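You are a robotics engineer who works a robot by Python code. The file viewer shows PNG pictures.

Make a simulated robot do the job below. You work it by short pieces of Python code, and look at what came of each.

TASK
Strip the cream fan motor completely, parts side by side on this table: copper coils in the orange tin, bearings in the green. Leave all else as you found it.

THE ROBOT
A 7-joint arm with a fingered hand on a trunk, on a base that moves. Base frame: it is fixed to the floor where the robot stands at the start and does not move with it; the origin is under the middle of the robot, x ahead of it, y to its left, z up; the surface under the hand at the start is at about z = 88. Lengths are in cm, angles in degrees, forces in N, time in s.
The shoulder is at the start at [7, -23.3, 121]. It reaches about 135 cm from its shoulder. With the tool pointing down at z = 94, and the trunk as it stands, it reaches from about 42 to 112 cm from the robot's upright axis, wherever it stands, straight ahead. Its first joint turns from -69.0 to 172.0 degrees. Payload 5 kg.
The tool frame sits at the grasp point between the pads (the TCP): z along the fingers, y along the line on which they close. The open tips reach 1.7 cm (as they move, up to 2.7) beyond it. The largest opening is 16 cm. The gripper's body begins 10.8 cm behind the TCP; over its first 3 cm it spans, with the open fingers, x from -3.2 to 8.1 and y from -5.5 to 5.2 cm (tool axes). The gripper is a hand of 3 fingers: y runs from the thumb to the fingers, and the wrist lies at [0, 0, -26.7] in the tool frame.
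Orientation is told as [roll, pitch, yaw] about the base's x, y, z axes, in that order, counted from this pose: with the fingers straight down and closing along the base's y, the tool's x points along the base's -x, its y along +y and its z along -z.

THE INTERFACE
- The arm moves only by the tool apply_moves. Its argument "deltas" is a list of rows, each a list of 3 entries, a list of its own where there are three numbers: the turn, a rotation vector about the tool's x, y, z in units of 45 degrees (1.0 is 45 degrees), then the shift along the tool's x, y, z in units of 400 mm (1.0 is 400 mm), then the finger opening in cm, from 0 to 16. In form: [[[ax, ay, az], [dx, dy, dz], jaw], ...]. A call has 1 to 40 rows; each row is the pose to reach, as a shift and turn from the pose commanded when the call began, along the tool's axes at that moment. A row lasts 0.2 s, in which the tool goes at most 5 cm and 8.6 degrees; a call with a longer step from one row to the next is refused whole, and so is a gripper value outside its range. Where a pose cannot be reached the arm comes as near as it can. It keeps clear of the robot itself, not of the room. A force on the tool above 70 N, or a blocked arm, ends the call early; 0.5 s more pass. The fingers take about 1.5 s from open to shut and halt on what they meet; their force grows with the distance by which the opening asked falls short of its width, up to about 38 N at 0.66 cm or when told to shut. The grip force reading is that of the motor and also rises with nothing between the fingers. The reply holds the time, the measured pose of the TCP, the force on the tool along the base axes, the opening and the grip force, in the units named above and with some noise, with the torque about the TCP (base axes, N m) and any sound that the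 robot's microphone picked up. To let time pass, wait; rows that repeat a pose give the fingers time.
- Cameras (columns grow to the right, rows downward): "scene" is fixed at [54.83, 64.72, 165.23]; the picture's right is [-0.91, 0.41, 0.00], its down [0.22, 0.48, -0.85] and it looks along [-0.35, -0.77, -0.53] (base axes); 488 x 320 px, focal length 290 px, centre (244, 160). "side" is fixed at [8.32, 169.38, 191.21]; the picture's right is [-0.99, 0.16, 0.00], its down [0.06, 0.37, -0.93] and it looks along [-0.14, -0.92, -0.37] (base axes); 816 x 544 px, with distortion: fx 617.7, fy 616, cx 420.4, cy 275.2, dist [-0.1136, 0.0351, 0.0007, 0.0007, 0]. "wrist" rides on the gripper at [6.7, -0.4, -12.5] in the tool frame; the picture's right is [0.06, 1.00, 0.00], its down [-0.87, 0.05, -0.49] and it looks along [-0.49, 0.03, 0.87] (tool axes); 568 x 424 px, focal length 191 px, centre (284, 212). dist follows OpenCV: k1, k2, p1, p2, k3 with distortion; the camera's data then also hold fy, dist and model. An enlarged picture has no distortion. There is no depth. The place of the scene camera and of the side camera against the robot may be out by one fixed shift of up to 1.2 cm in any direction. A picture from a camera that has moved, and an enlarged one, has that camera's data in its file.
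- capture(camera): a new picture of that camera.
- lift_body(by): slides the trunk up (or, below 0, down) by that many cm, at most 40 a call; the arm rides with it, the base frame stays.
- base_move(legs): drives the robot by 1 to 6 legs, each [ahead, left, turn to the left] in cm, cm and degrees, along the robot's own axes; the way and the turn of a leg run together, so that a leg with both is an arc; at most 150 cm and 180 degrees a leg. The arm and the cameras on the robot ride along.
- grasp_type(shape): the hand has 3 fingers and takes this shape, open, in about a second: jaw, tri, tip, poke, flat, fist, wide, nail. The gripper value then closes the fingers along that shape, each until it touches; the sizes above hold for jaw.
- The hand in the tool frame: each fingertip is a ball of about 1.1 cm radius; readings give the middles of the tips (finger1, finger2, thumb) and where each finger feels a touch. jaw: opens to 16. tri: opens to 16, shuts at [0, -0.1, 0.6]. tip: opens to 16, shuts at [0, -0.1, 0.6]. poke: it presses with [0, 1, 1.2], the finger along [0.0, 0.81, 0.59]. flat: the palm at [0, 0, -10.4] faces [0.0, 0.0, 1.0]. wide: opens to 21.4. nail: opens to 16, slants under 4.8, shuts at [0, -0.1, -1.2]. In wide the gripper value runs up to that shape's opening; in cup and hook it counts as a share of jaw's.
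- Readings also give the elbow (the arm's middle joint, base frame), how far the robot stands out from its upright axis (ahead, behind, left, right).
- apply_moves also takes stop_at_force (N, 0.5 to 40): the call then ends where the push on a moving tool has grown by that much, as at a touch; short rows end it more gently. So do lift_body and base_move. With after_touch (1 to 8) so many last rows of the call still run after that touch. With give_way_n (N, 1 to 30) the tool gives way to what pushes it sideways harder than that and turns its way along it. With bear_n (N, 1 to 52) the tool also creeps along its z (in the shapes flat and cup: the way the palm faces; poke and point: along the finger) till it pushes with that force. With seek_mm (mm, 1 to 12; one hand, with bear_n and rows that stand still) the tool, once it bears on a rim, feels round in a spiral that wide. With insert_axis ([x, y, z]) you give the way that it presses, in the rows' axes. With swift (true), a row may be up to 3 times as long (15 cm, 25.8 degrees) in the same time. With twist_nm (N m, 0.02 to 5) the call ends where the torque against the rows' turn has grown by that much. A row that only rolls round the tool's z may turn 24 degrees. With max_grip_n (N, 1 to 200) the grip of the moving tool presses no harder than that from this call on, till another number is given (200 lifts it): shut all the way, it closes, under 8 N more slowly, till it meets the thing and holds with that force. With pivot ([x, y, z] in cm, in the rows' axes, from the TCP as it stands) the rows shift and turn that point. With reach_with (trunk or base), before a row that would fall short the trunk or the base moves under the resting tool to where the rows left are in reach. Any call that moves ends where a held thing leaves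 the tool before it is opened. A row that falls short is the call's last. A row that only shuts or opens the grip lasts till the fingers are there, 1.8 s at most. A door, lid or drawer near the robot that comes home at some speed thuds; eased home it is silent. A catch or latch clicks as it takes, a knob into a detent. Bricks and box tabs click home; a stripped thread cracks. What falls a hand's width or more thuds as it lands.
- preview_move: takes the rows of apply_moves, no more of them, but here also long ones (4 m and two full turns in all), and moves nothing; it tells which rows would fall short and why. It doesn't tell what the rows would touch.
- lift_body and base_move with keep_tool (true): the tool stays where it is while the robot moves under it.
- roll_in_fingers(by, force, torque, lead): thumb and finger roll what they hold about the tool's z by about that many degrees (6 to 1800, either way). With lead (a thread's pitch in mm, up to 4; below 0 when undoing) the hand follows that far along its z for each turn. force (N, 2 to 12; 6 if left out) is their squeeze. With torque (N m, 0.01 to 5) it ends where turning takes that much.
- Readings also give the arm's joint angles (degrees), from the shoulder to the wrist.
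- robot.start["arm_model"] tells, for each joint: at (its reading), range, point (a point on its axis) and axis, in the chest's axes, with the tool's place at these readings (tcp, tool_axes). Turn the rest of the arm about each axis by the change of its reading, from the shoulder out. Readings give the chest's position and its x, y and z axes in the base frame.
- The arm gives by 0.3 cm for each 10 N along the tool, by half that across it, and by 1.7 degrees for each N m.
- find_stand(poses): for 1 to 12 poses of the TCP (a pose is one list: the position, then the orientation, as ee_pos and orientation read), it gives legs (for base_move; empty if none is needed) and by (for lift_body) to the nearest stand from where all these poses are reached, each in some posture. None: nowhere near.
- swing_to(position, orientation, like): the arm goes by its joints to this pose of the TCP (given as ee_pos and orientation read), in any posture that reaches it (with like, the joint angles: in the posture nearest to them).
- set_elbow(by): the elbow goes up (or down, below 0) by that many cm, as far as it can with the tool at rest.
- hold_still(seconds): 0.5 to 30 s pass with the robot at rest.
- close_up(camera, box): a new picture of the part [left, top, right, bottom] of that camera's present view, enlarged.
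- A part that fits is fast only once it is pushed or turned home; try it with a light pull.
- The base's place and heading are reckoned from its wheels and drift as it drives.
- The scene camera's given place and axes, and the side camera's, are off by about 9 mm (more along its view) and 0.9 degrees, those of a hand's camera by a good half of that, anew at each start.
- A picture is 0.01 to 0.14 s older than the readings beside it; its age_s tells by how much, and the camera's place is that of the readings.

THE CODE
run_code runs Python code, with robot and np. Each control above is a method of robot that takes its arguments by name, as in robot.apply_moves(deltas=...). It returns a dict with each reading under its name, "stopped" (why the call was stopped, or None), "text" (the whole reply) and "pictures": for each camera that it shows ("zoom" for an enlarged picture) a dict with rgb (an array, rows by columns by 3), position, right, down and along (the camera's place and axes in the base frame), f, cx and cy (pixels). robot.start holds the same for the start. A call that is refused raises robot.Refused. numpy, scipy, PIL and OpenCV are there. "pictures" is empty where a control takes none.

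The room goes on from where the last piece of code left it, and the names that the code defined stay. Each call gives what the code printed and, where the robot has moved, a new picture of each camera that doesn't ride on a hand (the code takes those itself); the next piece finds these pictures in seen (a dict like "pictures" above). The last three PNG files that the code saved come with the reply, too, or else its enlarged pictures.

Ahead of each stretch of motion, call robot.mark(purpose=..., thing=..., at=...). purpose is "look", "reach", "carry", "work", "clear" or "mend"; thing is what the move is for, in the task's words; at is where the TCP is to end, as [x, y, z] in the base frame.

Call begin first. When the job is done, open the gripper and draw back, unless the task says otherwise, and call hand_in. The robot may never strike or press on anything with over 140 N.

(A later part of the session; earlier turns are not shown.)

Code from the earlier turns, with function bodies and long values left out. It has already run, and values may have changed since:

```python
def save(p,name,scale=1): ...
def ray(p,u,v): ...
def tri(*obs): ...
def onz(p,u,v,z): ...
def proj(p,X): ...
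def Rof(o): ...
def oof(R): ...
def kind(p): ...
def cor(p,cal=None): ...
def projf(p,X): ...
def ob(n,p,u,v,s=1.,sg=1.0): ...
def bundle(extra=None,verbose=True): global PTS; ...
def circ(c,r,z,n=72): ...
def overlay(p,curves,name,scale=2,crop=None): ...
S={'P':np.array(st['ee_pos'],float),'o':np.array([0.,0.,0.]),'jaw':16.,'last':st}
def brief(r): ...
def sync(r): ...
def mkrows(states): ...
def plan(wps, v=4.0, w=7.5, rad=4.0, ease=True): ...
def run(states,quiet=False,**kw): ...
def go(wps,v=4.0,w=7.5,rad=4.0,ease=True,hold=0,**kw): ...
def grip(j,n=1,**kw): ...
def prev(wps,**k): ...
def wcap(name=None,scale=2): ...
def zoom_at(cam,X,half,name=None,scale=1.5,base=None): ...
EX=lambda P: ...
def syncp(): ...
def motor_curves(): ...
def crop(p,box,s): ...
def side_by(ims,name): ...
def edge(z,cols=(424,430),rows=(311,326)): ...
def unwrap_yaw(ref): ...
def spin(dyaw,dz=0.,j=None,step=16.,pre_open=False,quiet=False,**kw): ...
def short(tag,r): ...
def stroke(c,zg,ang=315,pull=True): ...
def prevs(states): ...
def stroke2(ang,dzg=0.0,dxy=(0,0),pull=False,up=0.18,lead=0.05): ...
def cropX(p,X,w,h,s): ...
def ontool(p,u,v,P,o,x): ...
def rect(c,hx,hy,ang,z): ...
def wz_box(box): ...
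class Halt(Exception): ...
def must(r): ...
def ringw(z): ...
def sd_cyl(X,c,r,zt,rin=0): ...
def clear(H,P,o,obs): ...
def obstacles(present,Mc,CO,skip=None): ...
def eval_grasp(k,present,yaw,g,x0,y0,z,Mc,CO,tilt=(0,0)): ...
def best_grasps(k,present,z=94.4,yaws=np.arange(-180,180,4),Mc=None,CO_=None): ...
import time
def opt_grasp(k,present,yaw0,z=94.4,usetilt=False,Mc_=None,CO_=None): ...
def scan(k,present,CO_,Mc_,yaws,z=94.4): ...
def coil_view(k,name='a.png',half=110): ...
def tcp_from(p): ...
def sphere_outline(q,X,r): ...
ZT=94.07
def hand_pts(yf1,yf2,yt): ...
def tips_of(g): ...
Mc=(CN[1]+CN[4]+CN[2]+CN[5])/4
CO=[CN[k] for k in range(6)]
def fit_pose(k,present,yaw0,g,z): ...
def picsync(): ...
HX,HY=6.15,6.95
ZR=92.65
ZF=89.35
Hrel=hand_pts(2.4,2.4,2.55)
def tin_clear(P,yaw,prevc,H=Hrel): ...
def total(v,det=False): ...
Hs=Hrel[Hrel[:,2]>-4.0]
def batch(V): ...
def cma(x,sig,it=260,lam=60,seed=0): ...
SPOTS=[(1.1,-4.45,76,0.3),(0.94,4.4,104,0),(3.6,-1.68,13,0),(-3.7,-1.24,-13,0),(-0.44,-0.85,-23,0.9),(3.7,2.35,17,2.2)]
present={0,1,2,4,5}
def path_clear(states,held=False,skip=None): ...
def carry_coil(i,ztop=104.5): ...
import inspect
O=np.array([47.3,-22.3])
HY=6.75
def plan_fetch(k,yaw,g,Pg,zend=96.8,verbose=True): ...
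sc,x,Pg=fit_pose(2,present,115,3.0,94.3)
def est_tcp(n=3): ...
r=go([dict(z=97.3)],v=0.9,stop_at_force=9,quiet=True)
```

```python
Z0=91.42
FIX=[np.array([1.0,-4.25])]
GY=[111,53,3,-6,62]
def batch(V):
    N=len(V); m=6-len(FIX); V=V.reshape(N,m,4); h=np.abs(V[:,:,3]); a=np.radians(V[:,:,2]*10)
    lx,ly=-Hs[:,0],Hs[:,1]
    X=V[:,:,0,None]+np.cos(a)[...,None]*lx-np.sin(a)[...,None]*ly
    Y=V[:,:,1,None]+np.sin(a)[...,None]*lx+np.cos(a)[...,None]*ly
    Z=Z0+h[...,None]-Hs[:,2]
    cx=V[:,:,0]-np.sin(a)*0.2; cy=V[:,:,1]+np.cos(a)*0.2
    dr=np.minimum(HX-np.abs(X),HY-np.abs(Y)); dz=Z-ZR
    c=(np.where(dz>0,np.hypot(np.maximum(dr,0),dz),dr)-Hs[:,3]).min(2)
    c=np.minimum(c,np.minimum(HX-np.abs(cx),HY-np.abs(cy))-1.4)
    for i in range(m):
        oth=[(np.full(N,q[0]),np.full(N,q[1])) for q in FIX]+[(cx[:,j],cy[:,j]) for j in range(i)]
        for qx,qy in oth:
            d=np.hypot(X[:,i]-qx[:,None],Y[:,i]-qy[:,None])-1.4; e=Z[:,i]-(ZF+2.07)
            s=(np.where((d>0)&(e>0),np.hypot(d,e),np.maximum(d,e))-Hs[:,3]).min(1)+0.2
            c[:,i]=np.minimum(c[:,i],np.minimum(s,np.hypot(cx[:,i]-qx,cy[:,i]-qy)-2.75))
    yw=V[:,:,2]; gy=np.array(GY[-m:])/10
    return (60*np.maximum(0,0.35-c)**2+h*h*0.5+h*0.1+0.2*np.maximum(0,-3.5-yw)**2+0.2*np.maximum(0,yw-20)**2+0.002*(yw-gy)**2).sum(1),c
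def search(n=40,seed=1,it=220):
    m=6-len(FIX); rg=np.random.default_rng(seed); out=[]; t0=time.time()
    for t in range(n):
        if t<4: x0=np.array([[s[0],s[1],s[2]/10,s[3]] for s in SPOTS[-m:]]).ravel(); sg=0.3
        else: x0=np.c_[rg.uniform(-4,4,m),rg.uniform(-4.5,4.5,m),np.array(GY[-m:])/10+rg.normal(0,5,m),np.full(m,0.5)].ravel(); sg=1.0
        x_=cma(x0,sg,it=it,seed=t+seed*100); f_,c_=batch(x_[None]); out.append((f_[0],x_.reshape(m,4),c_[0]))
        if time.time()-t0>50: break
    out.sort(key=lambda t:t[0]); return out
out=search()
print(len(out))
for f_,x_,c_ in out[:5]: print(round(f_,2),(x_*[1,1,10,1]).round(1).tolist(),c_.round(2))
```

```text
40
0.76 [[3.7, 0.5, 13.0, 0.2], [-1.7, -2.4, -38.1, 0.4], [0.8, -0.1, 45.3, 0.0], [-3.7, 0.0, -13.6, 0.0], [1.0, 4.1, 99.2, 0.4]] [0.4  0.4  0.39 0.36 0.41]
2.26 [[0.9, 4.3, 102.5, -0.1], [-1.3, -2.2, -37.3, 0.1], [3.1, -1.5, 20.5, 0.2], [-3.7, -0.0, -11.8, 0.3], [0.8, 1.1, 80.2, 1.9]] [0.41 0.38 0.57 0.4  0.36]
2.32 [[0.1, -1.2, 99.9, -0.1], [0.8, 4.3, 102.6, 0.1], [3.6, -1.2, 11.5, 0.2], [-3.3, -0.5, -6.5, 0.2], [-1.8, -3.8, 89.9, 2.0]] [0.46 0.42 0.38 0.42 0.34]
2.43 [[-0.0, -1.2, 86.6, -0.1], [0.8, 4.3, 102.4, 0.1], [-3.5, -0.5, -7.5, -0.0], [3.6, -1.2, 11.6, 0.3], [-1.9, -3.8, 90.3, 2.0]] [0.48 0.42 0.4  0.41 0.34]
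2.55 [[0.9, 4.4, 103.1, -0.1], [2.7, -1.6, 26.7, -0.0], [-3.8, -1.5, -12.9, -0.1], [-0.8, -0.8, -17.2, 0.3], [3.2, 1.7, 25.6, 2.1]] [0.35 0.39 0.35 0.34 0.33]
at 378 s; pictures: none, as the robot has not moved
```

```python
best1=out[0]
out2=search(n=70,seed=2,it=200)
for f_,x_,c_ in out2[:4]: print(round(f_,2),(x_*[1,1,10,1]).round(1).tolist(),c_.round(2))
x_=cma(best1[1].ravel(),0.15,it=500); f_,c_=batch(x_[None]); print(f_,(x_.reshape(-1,4)*[1,1,10,1]).round(2),c_.round(2))
```

```text
1.25 [[1.0, 4.3, 102.5, 0.3], [-3.7, -1.3, -12.2, -0.0], [-0.6, -1.7, -31.5, -0.4], [3.6, -1.5, 15.1, 0.3], [-0.7, 1.6, 58.1, 1.2]] [0.35 0.38 0.4  0.48 0.35]
1.27 [[-0.1, -1.4, 89.1, -0.1], [1.1, 4.3, 103.0, 0.4], [3.5, -1.4, 10.8, 0.2], [-3.5, -1.2, -7.8, 0.0], [-0.9, 1.8, 61.9, 1.3]] [0.38 0.35 0.4  0.43 0.37]
2.07 [[-3.7, 1.9, 193.9, 0.6], [3.6, 0.6, 10.8, 0.1], [1.2, -1.2, 60.0, -0.3], [-2.2, -2.4, 19.0, -1.5], [1.2, 3.7, 110.5, 0.6]] [0.35 0.41 0.41 0.41 0.39]
2.5 [[0.1, -1.2, 92.8, -0.1], [0.7, 4.3, 102.9, 0.1], [3.6, -1.0, 12.8, 0.4], [-3.2, -0.7, -4.9, 0.2], [-1.9, -3.7, 90.8, 2.0]] [0.49 0.46 0.39 0.4  0.35]
[0.47396373] [[ 3.7800e+00  5.8000e-01  1.2610e+01  0.0000e+00]
 [-1.7500e+00 -2.2300e+00 -3.5910e+01  2.1000e-01]
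 [ 7.8000e-01  2.5000e-01  3.8390e+01 -0.0000e+00]
 [-3.7800e+00  0.0000e+00 -1.2610e+01  0.0000e+00]
 [ 9.5000e-01  4.4000e+00  1.0298e+02  1.0000e-01]] [[0.35 0.35 0.35 0.35 0.35]]
at 378 s; pictures: none, as the robot has not moved
```

```python
SPOTS=[SPOTS[0],(3.72,0.58,12.6,0.1),(-1.75,-2.23,-36,0.25),(0.78,0.25,38.4,0),(-3.75,0,-12.6,0.1),(0.95,4.3,103,0.2)]
S['P'][:]=0.5*S['P']+0.5*tcp_from(wcap())[0]
P=carry_coil(1)
def tin_view(name='a.png',half=130):
    w=wcap(); z=zoom_at('wrist',np.r_[O,91.5],half,base=w)
    overlay(z,[rect(O,HX,HY,0,ZR)]+[circ(O+q,1.4,ZF+2.07) for q in FIX],name,2); print('tcp',tcp_from(w)[0].round(2),S['P'].round(2)); return z
zt_=tin_view()
zs=zoom_at('scene',np.r_[O,92],30); overlay(zs,[rect(O,HX,HY,0,ZR)]+[circ(O+q,1.4,ZF+2.07) for q in FIX],'b.png',2)
zs=zoom_at('side',np.r_[O,92],50); overlay(zs,[rect(O,HX,HY,0,ZR)]+[circ(O+q,1.4,ZF+2.07) for q in FIX],'c.png',1.5)
```

```text
path 107 (0.94, [51.0, -21.7, 94.9]) (0.49, [51.0, -21.7, 94.0])
over  382.7 [51.0, -21.97, 93.98] [0.0, 0.4, 12.6] F [-0.4, 0.0, -0.4] T [-0.03, -0.02, -0.01] gap 1.69 g 6.9 j7 68.7 
tcp [ 51.15 -21.89  94.14] [ 51.02 -21.72  94.  ]
at 383 s; pictures: scene, side, a.png, b.png, c.png
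```

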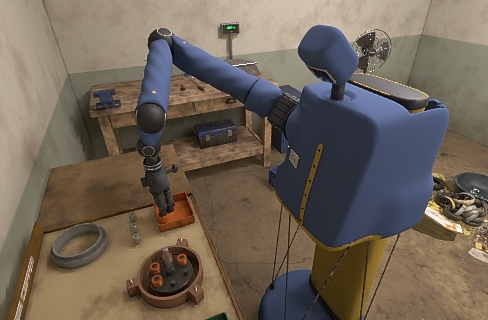

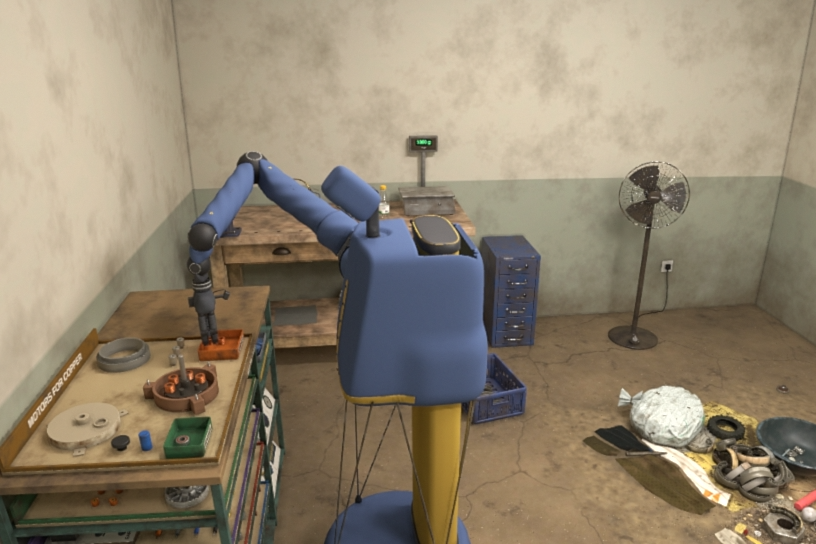

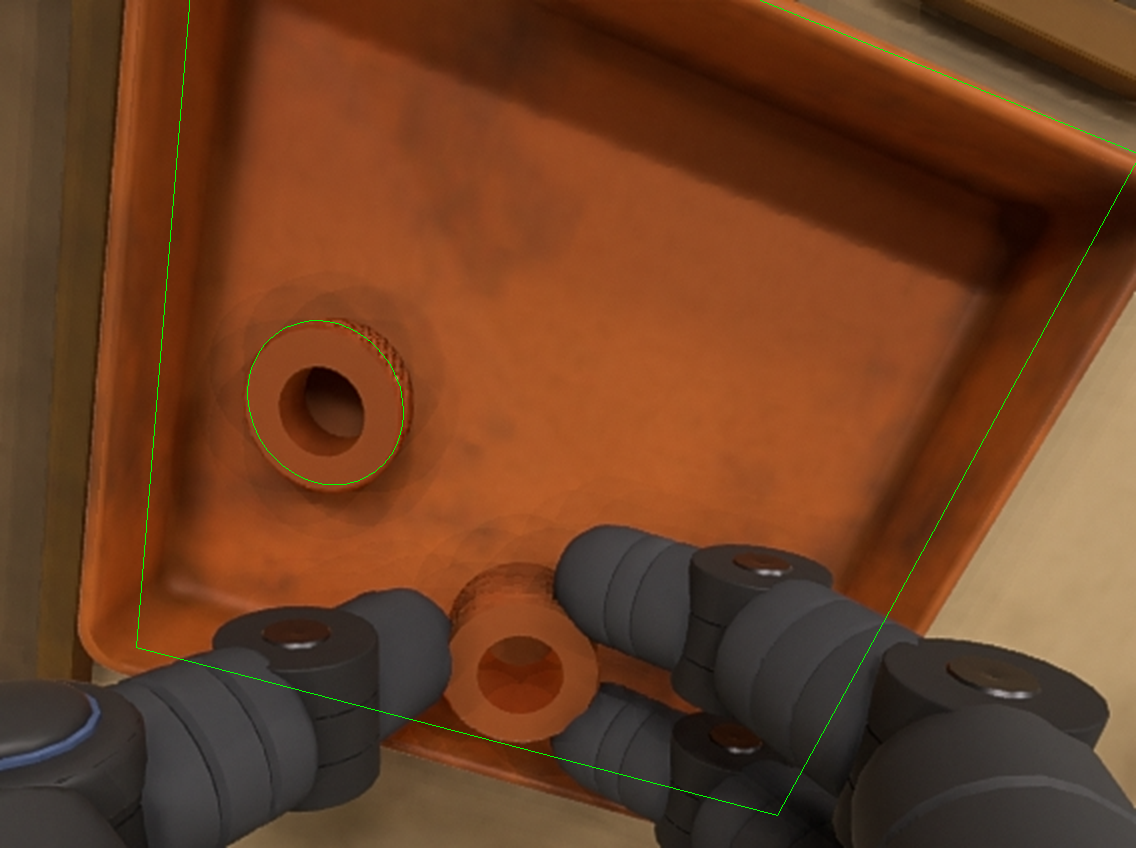

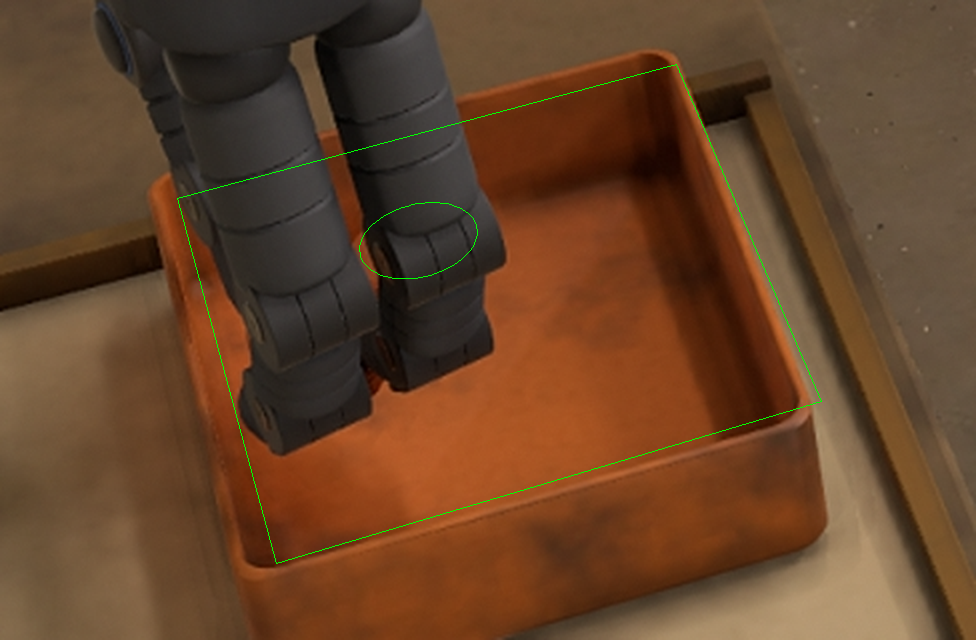

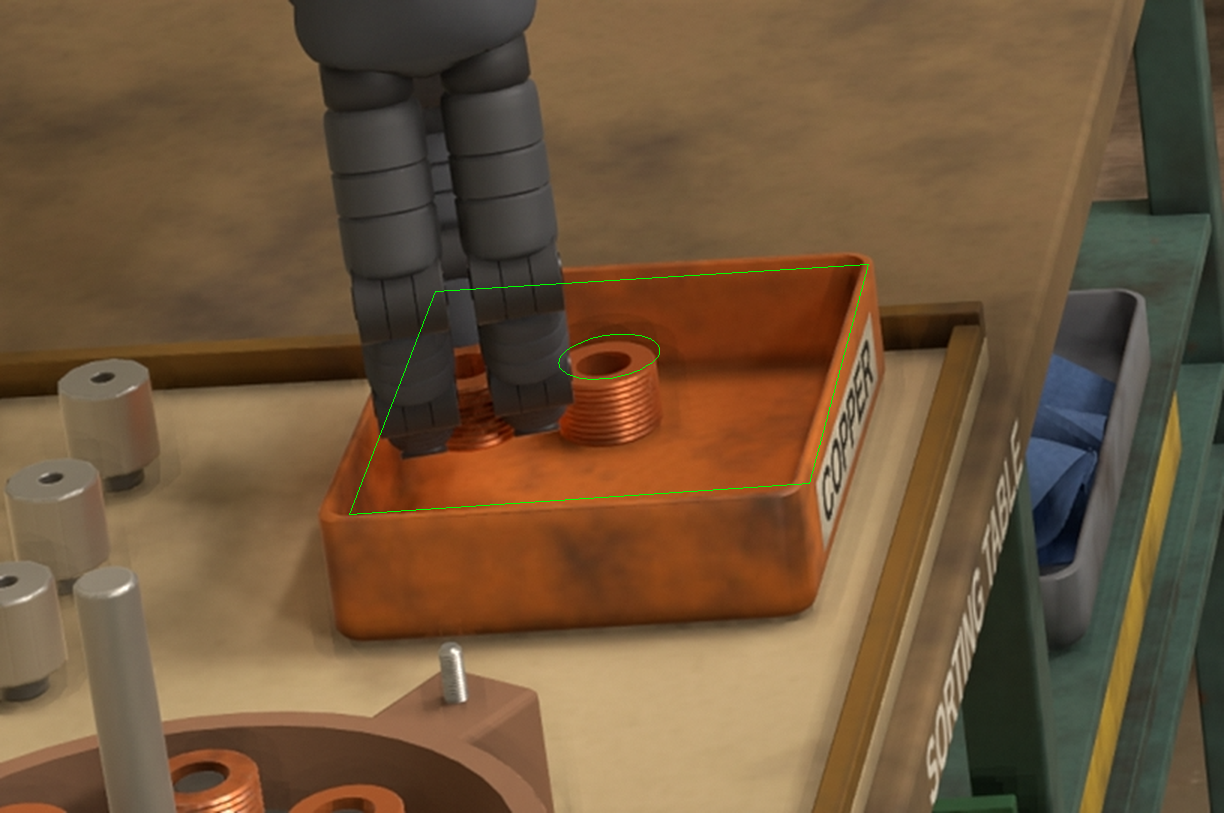

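```python
zsc=zoom_at('scene',np.r_[O,92],30)
for zz_ in (92.65,92.85,93.05):
    print('z',zz_)
    for nm,pts in dict(left=[(124,0),(79,620)],right=[(1136,292),(918,635)],top=[(800,0),(1136,157)],bot=[(385,750),(650,818)]).items():
        print(' ',nm,[onz(cor(zt_),u/2,v/2,zz_)[:2].round(2).tolist() for u,v in pts])
    print('  side near',[onz(cor(zs),u/1.5,v/1.5,zz_)[:2].round(2).tolist() for u,v in[(345,522),(790,497)]],'far',[onz(cor(zs),u/1.5,v/1.5,zz_)[:2].round(2).tolist() for u,v in[(570,268),(850,254)]],'right',[onz(cor(zs),u/1.5,v/1.5,zz_)[:2].round(2).tolist() for u,v in[(872,265),(806,480)]],'left',[onz(cor(zs),u/1.5,v/1.5,zz_)[:2].round(2).tolist() for u,v in[(322,508),(373,400)]])
    print('  scene near',[onz(cor(zsc),u/2,v/2,zz_)[:2].round(2).tolist() for u,v in[(270,578),(795,428)]],'far',[onz(cor(zsc),u/2,v/2,zz_)[:2].round(2).tolist() for u,v in[(460,97),(640,50)]])
print(onz(cor(zt_),325/2,407/2,91.42))
```

```text
z 92.65
  left [[43.66, -29.92], [53.2, -30.14]]
  right [[42.69, -14.49], [48.84, -14.8]]
  top [[41.0, -21.08], [41.19, -15.59]]
  bot [[54.31, -23.97], [54.31, -18.15]]
  side near [[53.5, -15.15], [41.6, -14.89]] far [[49.8, -30.05], [41.77, -29.83]] right [[41.04, -29.01], [41.29, -15.82]] left [[54.28, -16.05], [54.04, -22.37]]
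  scene near [[53.66, -15.15], [41.93, -14.95]] far [[46.38, -30.02], [41.84, -29.98]]
z 92.85
  left [[43.68, -29.83], [53.09, -30.05]]
  right [[42.72, -14.61], [48.79, -14.92]]
  top [[41.05, -21.11], [41.25, -15.7]]
  bot [[54.19, -23.97], [54.19, -18.22]]
  side near [[53.41, -14.77], [41.53, -14.51]] far [[49.72, -29.65], [41.7, -29.43]] right [[40.97, -28.61], [41.22, -15.44]] left [[54.18, -15.67], [53.94, -21.98]]
  scene near [[53.67, -14.93], [41.97, -14.73]] far [[46.4, -29.76], [41.88, -29.72]]
z 93.05
  left [[43.7, -29.75], [52.98, -29.96]]
  right [[42.76, -14.73], [48.74, -15.04]]
  top [[41.11, -21.15], [41.3, -15.81]]
  bot [[54.06, -23.97], [54.06, -18.3]]
  side near [[53.32, -14.39], [41.46, -14.13]] far [[49.63, -29.24], [41.63, -29.02]] right [[40.91, -28.2], [41.15, -15.07]] left [[54.09, -15.3], [53.85, -21.59]]
  scene near [[53.67, -14.71], [42.01, -14.51]] far [[46.43, -29.51], [41.92, -29.46]]
[ 48.32 -26.57  91.42]
at 383 s; pictures: 527_zoom.png
```

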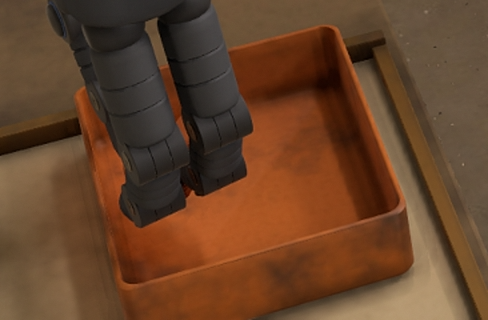

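```python
O=np.array([47.62,-22.35]); HX=6.12; HY=7.1; ZR=92.75
FIX=[np.array([48.32,-26.57])-O]
src=inspect.getsource(batch).replace('0.35-c','0.5-c'); exec(src)
x0=np.array([[s[0],s[1],s[2]/10,s[3]] for s in SPOTS[1:]]).ravel()
x_=cma(x0,0.15,it=500); f_,c_=batch(x_[None]); X_=(x_.reshape(-1,4)*[1,1,10,1]); X_[:,3]=np.abs(X_[:,3]); print(f_,X_.round(2).tolist(),c_.round(2))
SPOTS=[SPOTS[0]]+[tuple(q) for q in X_.round(2)]
def lower_coil(i,extra=0.5):
    x,y,yaw,h=SPOTS[i]; P=np.array([O[0]+x,O[1]+y,Z0+h])
    S['P'][:]=0.5*S['P']+0.5*tcp_from(wcap())[0]
    robot.mark(purpose='carry',thing='copper coil into the orange tin',at=P.round(1).tolist())
    r=go([dict(p=[P[0],P[1],93.0],yaw=yaw,r=0.5),dict(z=Z0-extra)],v=0.6,stop_at_force=2.5,quiet=True); short('down',r); print(r['stopped'],r.get('touch'))
    return r
assert abs(SPOTS[1][0]-3.6)<0.5 and abs(SPOTS[1][1]-0.6)<0.8
r=lower_coil(1)
zt_=tin_view()
zs=zoom_at('side',np.r_[O,92],50,name='c.png')
```

```text
[1.67452446] [[3.64, 0.86, 13.11, 0.26], [-1.8, -2.23, -30.52, 0.3], [0.58, 0.2, 41.1, 0.0], [-3.74, 0.25, -14.4, 1.11], [0.88, 4.64, 103.33, 0.4]] [[0.48 0.48 0.48 0.45 0.47]]
down stop 384.7 [51.19, -21.5, 91.31] [0.1, 0.4, 13.2] F [0.2, 0.1, 0.0] T [-0.01, 0.0, 0.01] gap 1.74 g 8.2 j7 68.5 
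stopped in row 6: the force on the tool changed by as much as was asked; the commanded pose now lies on the row's line, as far along as the tool got [[0.92, 0.81, 0.61], [-0.89, 1.06, 0.65], [0.01, -1.37, 0.54]]
tcp [ 51.22 -21.45  91.3 ] [ 51.19 -21.5   91.31]
at 385 s; pictures: scene, side, a.png, c.png
```

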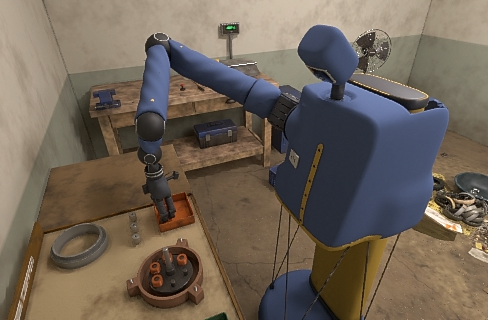

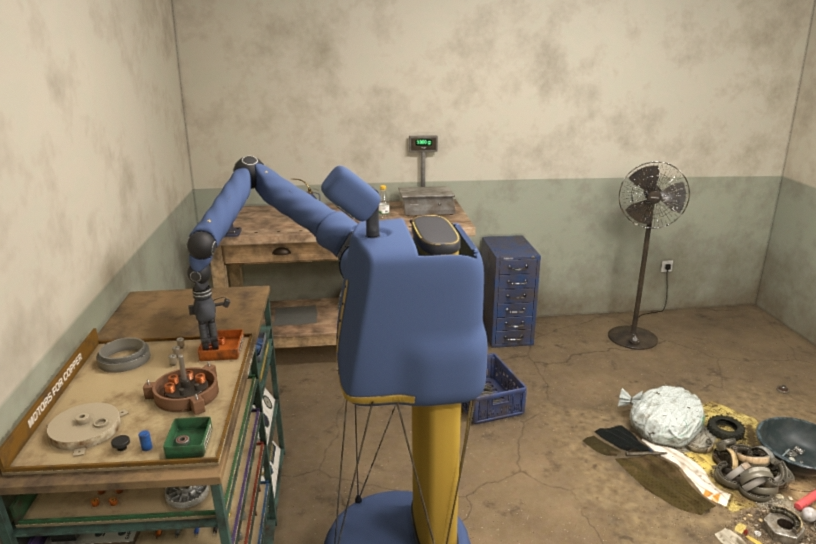

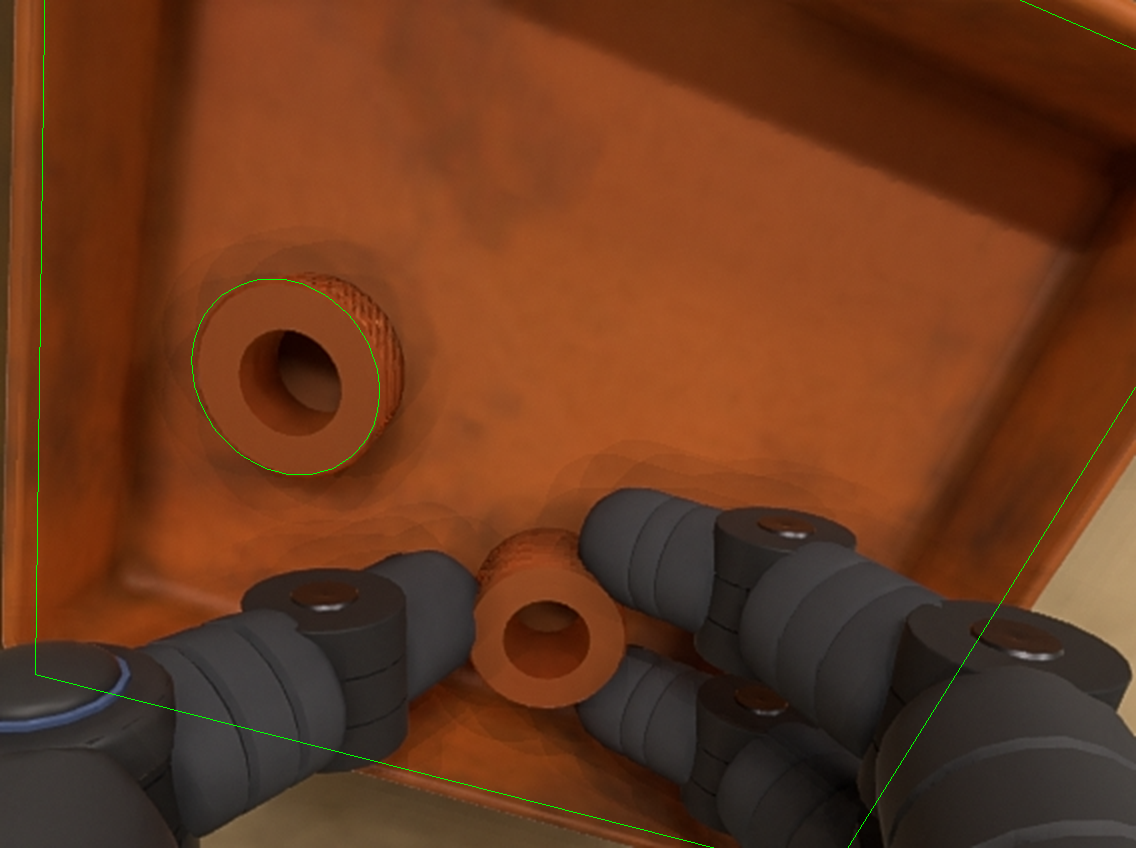

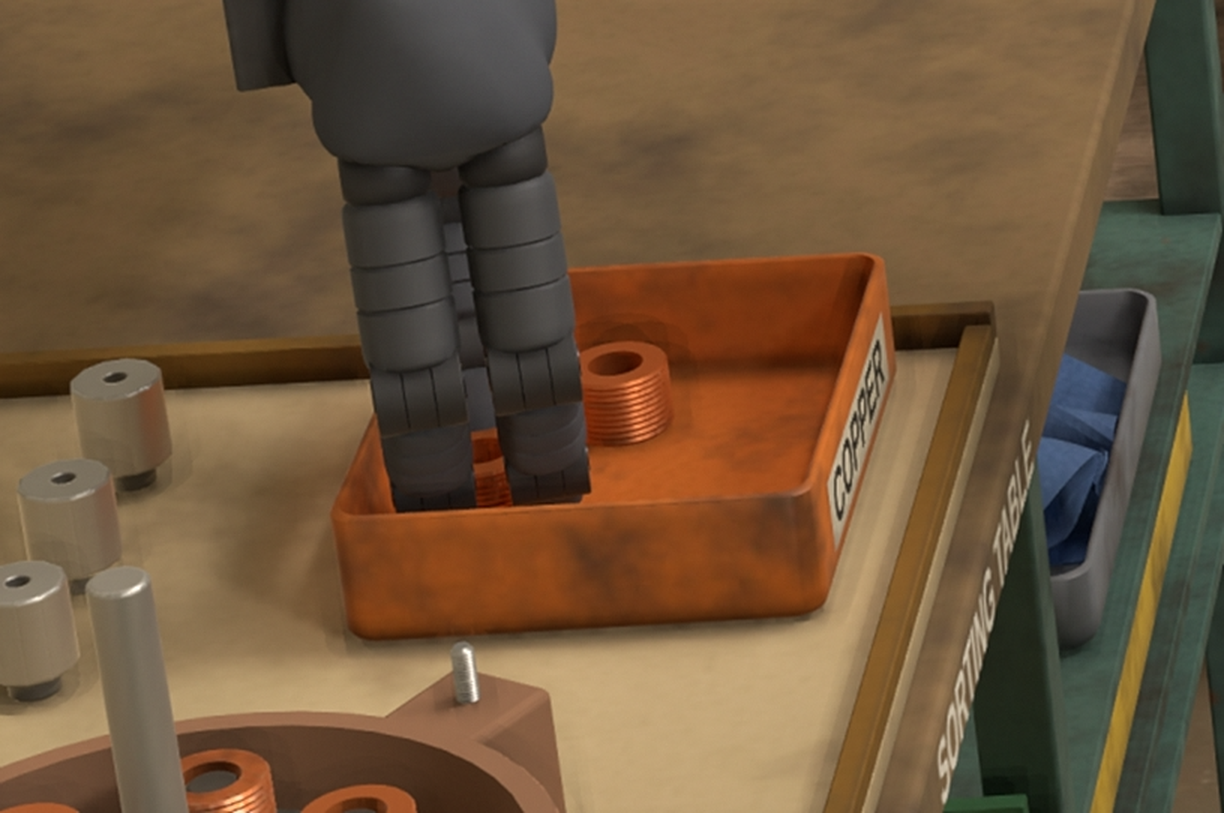

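```python
def release_fetch(k,yaw0,word,g=3.0,go_=2.9):
    global Pg,YG
    sc,x,Pg=fit_pose(k,present,yaw0,g,94.3); YG=x[0]; print('fit',sc,x,Pg)
    S0=dict(S); S['jaw']=go_; b=plan_fetch(k,YG,g,Pg); S.update(S0)
    if b[0][0]<0.6: raise Halt('path')
    robot.mark(purpose='clear',thing='copper coil in the orange tin',at=np.r_[S['P'][:2],96].round(1).tolist())
    r=must(grip(go_,n=2,quiet=True)); short('open',r)
    robot.mark(purpose='reach',thing=word+' copper coil',at=Pg.round(1).tolist())
    r=must(run(b[3],quiet=True)); short('over',r)
    z=coil_view(k); print(tcp_from(wcap())[0],S['P'])
    return z
FIX.append(np.array([51.2-0.35*np.sin(np.radians(13)),-21.47+0.35*np.cos(np.radians(13))])-O)
z=release_fetch(1,53,'third')
zs=zoom_at('side',np.r_[O,92],50,name='b.png')
zs=zoom_at('side',np.r_[Mc,94],50,name='c.png')
```

```text
fit 0.24 [5.311e+01 3.000e-02 1.900e-01] [58.57  6.95 94.3 ]
fetch path ((0.87, [58.6, 7.0, 96.8]), 106, 1.0) 15
open  386.0 [51.16, -21.45, 91.35] [0.1, 0.4, 13.2] F [0.7, 0.2, -0.1] T [0.01, 0.02, 0.0] gap 2.91 g 0.0 j7 68.5 
over  389.5 [58.43, 7.24, 96.98] [-0.2, -0.1, 53.1] F [1.0, 0.1, 0.2] T [-0.04, -0.04, 0.0] gap 3.0 g 0.1 j7 41.9 
[58.29151222  7.26582281 97.04330323] [58.57  6.95 96.8 ]
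at 389 s; pictures: scene, side, a.png, b.png, c.png
```

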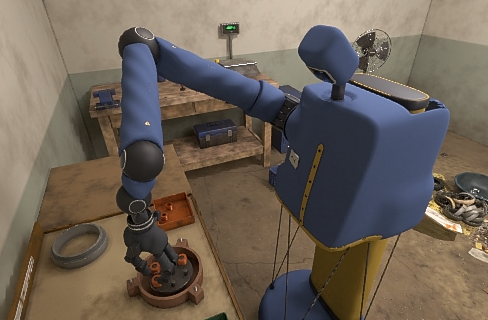

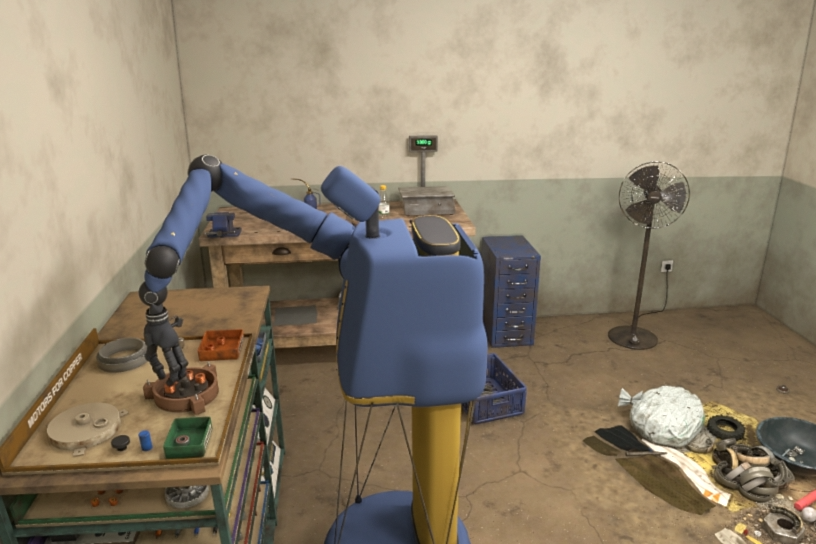

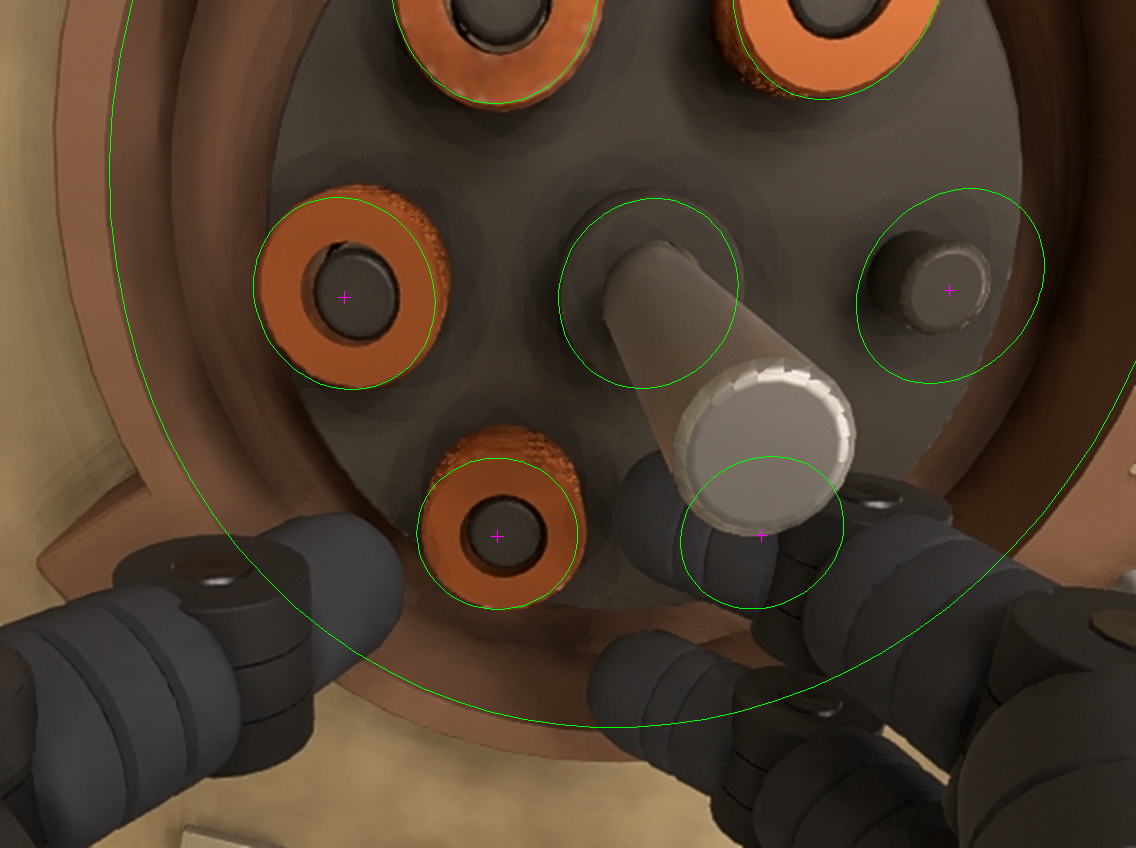

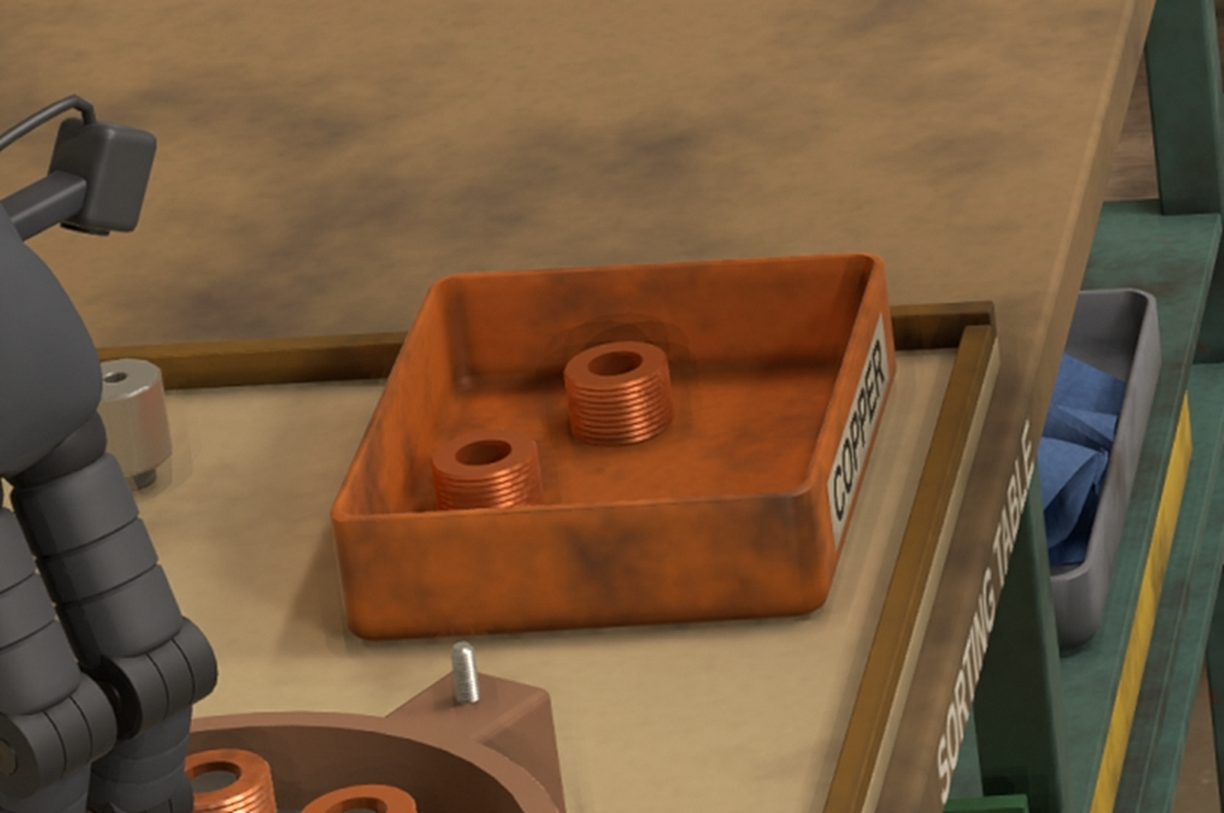

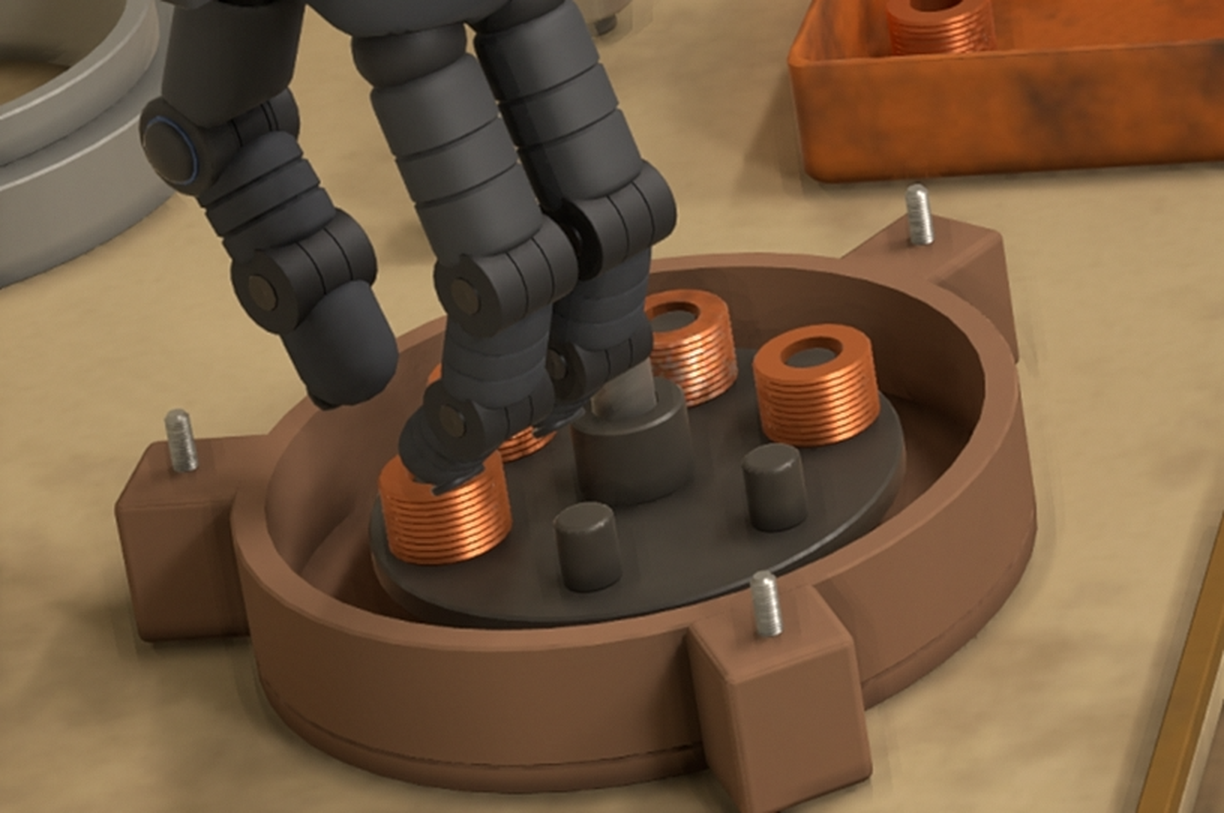

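```python
def take_coil(k,z,uv,word,zg=94.35):
    global Pg
    c=onz(cor(z),uv[0]/2,uv[1]/2,ZT)[:2]; d=c-CO[k]; print('seen',c,'d',d.round(2))
    Pm=tcp_from(wcap())[0]; S['P'][:]=0.75*Pm+0.25*S['P']
    T=np.r_[Pg[:2]+0.7*d,zg]
    robot.mark(purpose='reach',thing=word+' copper coil',at=T.round(1).tolist())
    r=go([dict(p=np.r_[T[:2],96.0],r=0.4),dict(z=zg)],v=0.7,stop_at_force=7,quiet=True); short('down',r); print(r.get('touch')); must(r)
    Pm=tcp_from(wcap())[0]; print('tcp',Pm.round(2),'err',(Pm-T).round(2))
    if Pm[2]>94.55 or np.hypot(*(Pm-T)[:2])>0.4: raise Halt('off')
    robot.mark(purpose='work',thing=word+' copper coil off its post',at=np.r_[T[:2],97.3].round(1).tolist())
    r=must(grip(0,n=2,max_grip_n=10,quiet=True)); short('grip',r); print(r.get('touch'),r['fingertips'])
    if len([t for t in r.get('touch',[]) if t])<3 or not 1.3<r['finger_gap']<2.3: raise Halt('grip')
    r=go([dict(z=97.3)],v=0.9,stop_at_force=9,quiet=True); short('lift',r); print(r.get('touch')); must(r)
    present.discard(k)
try: take_coil(1,z,(504,535),'third')
except Halt as e: print('HALT',e)
z=coil_view(1); zs=zoom_at('side',np.r_[Mc,94],50,name='c.png')
```

```text
seen [58.29  7.09] d [-0.11  0.05]
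down  390.9 [58.55, 6.81, 94.41] [-0.1, -0.1, 53.1] F [-0.2, -0.6, 0.0] T [0.0, -0.02, 0.01] gap 3.0 g 0.1 j7 41.6 
None
tcp [58.7   6.75 94.43] err [ 0.21 -0.24  0.08]
grip  392.2 [58.55, 6.81, 94.41] [-0.2, -0.1, 53.1] F [0.3, -0.7, 0.4] T [0.03, 0.02, -0.03] gap 1.89 g 6.6 j7 41.6 
[[0.82, 1.42, 0.68], [-0.98, 1.43, 0.58], [0.12, -1.04, 0.51]] [[1.49, 1.94, 0.56], [-1.5, 2.13, 0.68], [-0.01, -1.93, 0.39]]
lift  393.8 [58.76, 6.66, 97.41] [-0.2, -0.1, 53.1] F [0.5, -0.2, -1.3] T [0.01, 0.0, -0.03] gap 1.82 g 8.7 j7 41.3 
[[0.83, 1.46, 0.59], [-0.96, 1.44, 0.59], [0.17, -0.98, 0.52]]
at 394 s; pictures: scene, side, a.png, c.png
```

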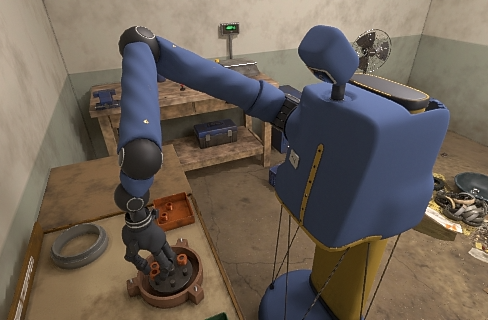

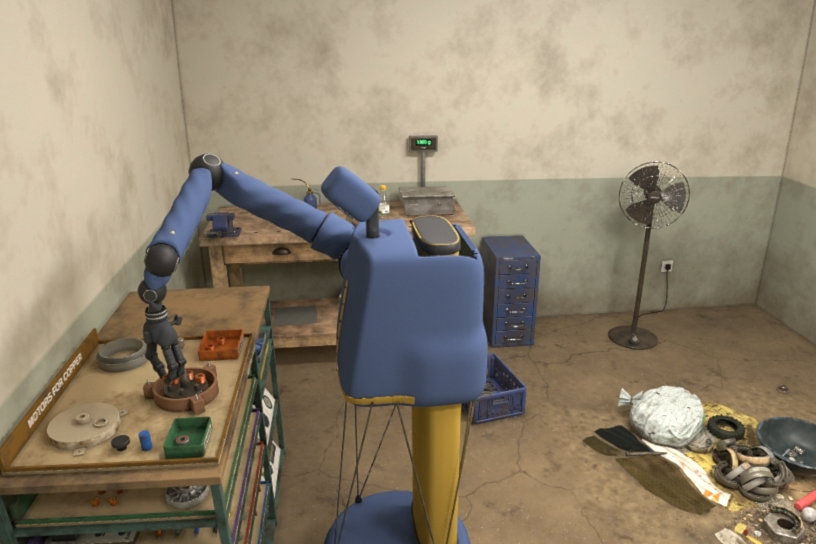

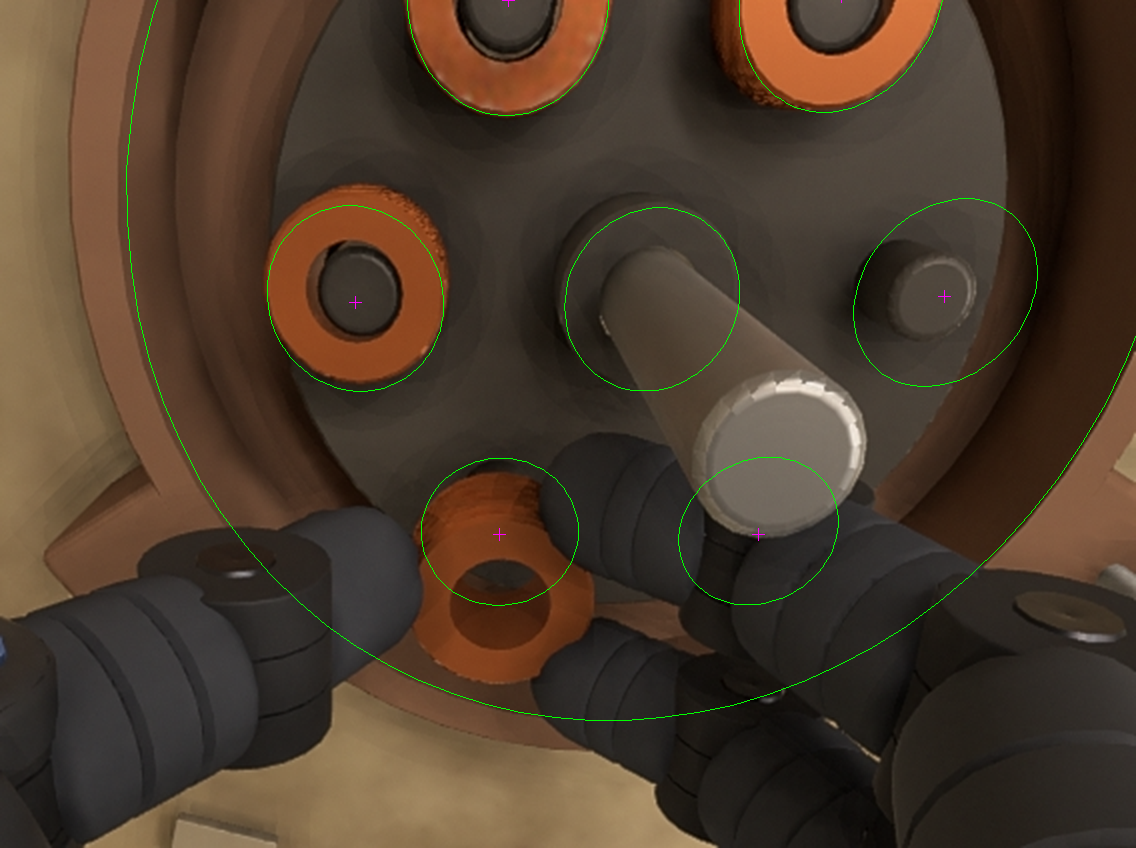

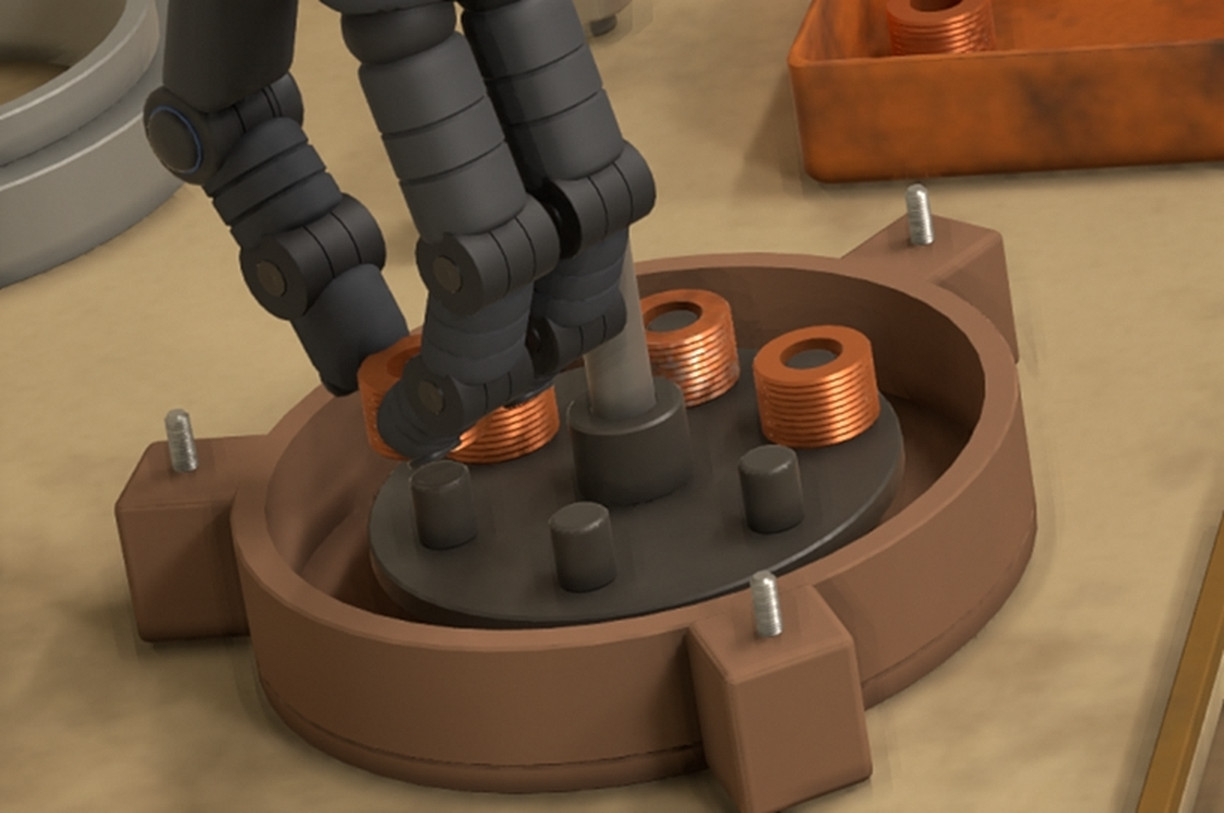

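```python
exec(src.replace('0.5-c','0.4-c'))
def reopt():
    global SPOTS
    n=len(FIX); x0=np.array([[s[0],s[1],s[2]/10,s[3]] for s in SPOTS[n:]]).ravel()
    x_=cma(x0,0.15,it=400); f_,c_=batch(x_[None]); X_=(x_.reshape(-1,4)*[1,1,10,1]); X_[:,3]=np.abs(X_[:,3]); print(f_.round(2),X_.round(2).tolist(),c_.round(2))
    SPOTS=SPOTS[:n]+[tuple(q) for q in X_.round(2)]
reopt()
S['P'][:]=0.5*S['P']+0.5*tcp_from(wcap())[0]
P=carry_coil(2)
zt_=tin_view()
zs=zoom_at('scene',np.r_[O,92],30); overlay(zs,[rect(O,HX,HY,0,ZR)]+[circ(O+q,1.4,ZF+2.07) for q in FIX],'b.png',2)
```

```text
[0.3] [[-1.56, -2.13, -23.39, 0.33], [0.54, 0.4, 36.83, 0.0], [-3.69, 0.13, -12.29, 0.0], [0.84, 4.69, 102.63, 0.14]] [[0.39 0.4  0.39 0.39]]
path 105.5 (0.75, [58.5, 5.0, 104.7]) (0.75, [58.5, 5.0, 104.7])
over  397.3 [46.22, -24.49, 93.99] [-0.1, 0.0, -23.3] F [-0.1, -1.2, -0.7] T [0.02, -0.03, -0.05] gap 1.88 g 9.5 j7 106.4 
tcp [ 46.25 -24.6   93.91] [ 46.06 -24.48  94.  ]
at 397 s; pictures: scene, side, a.png, b.png
```

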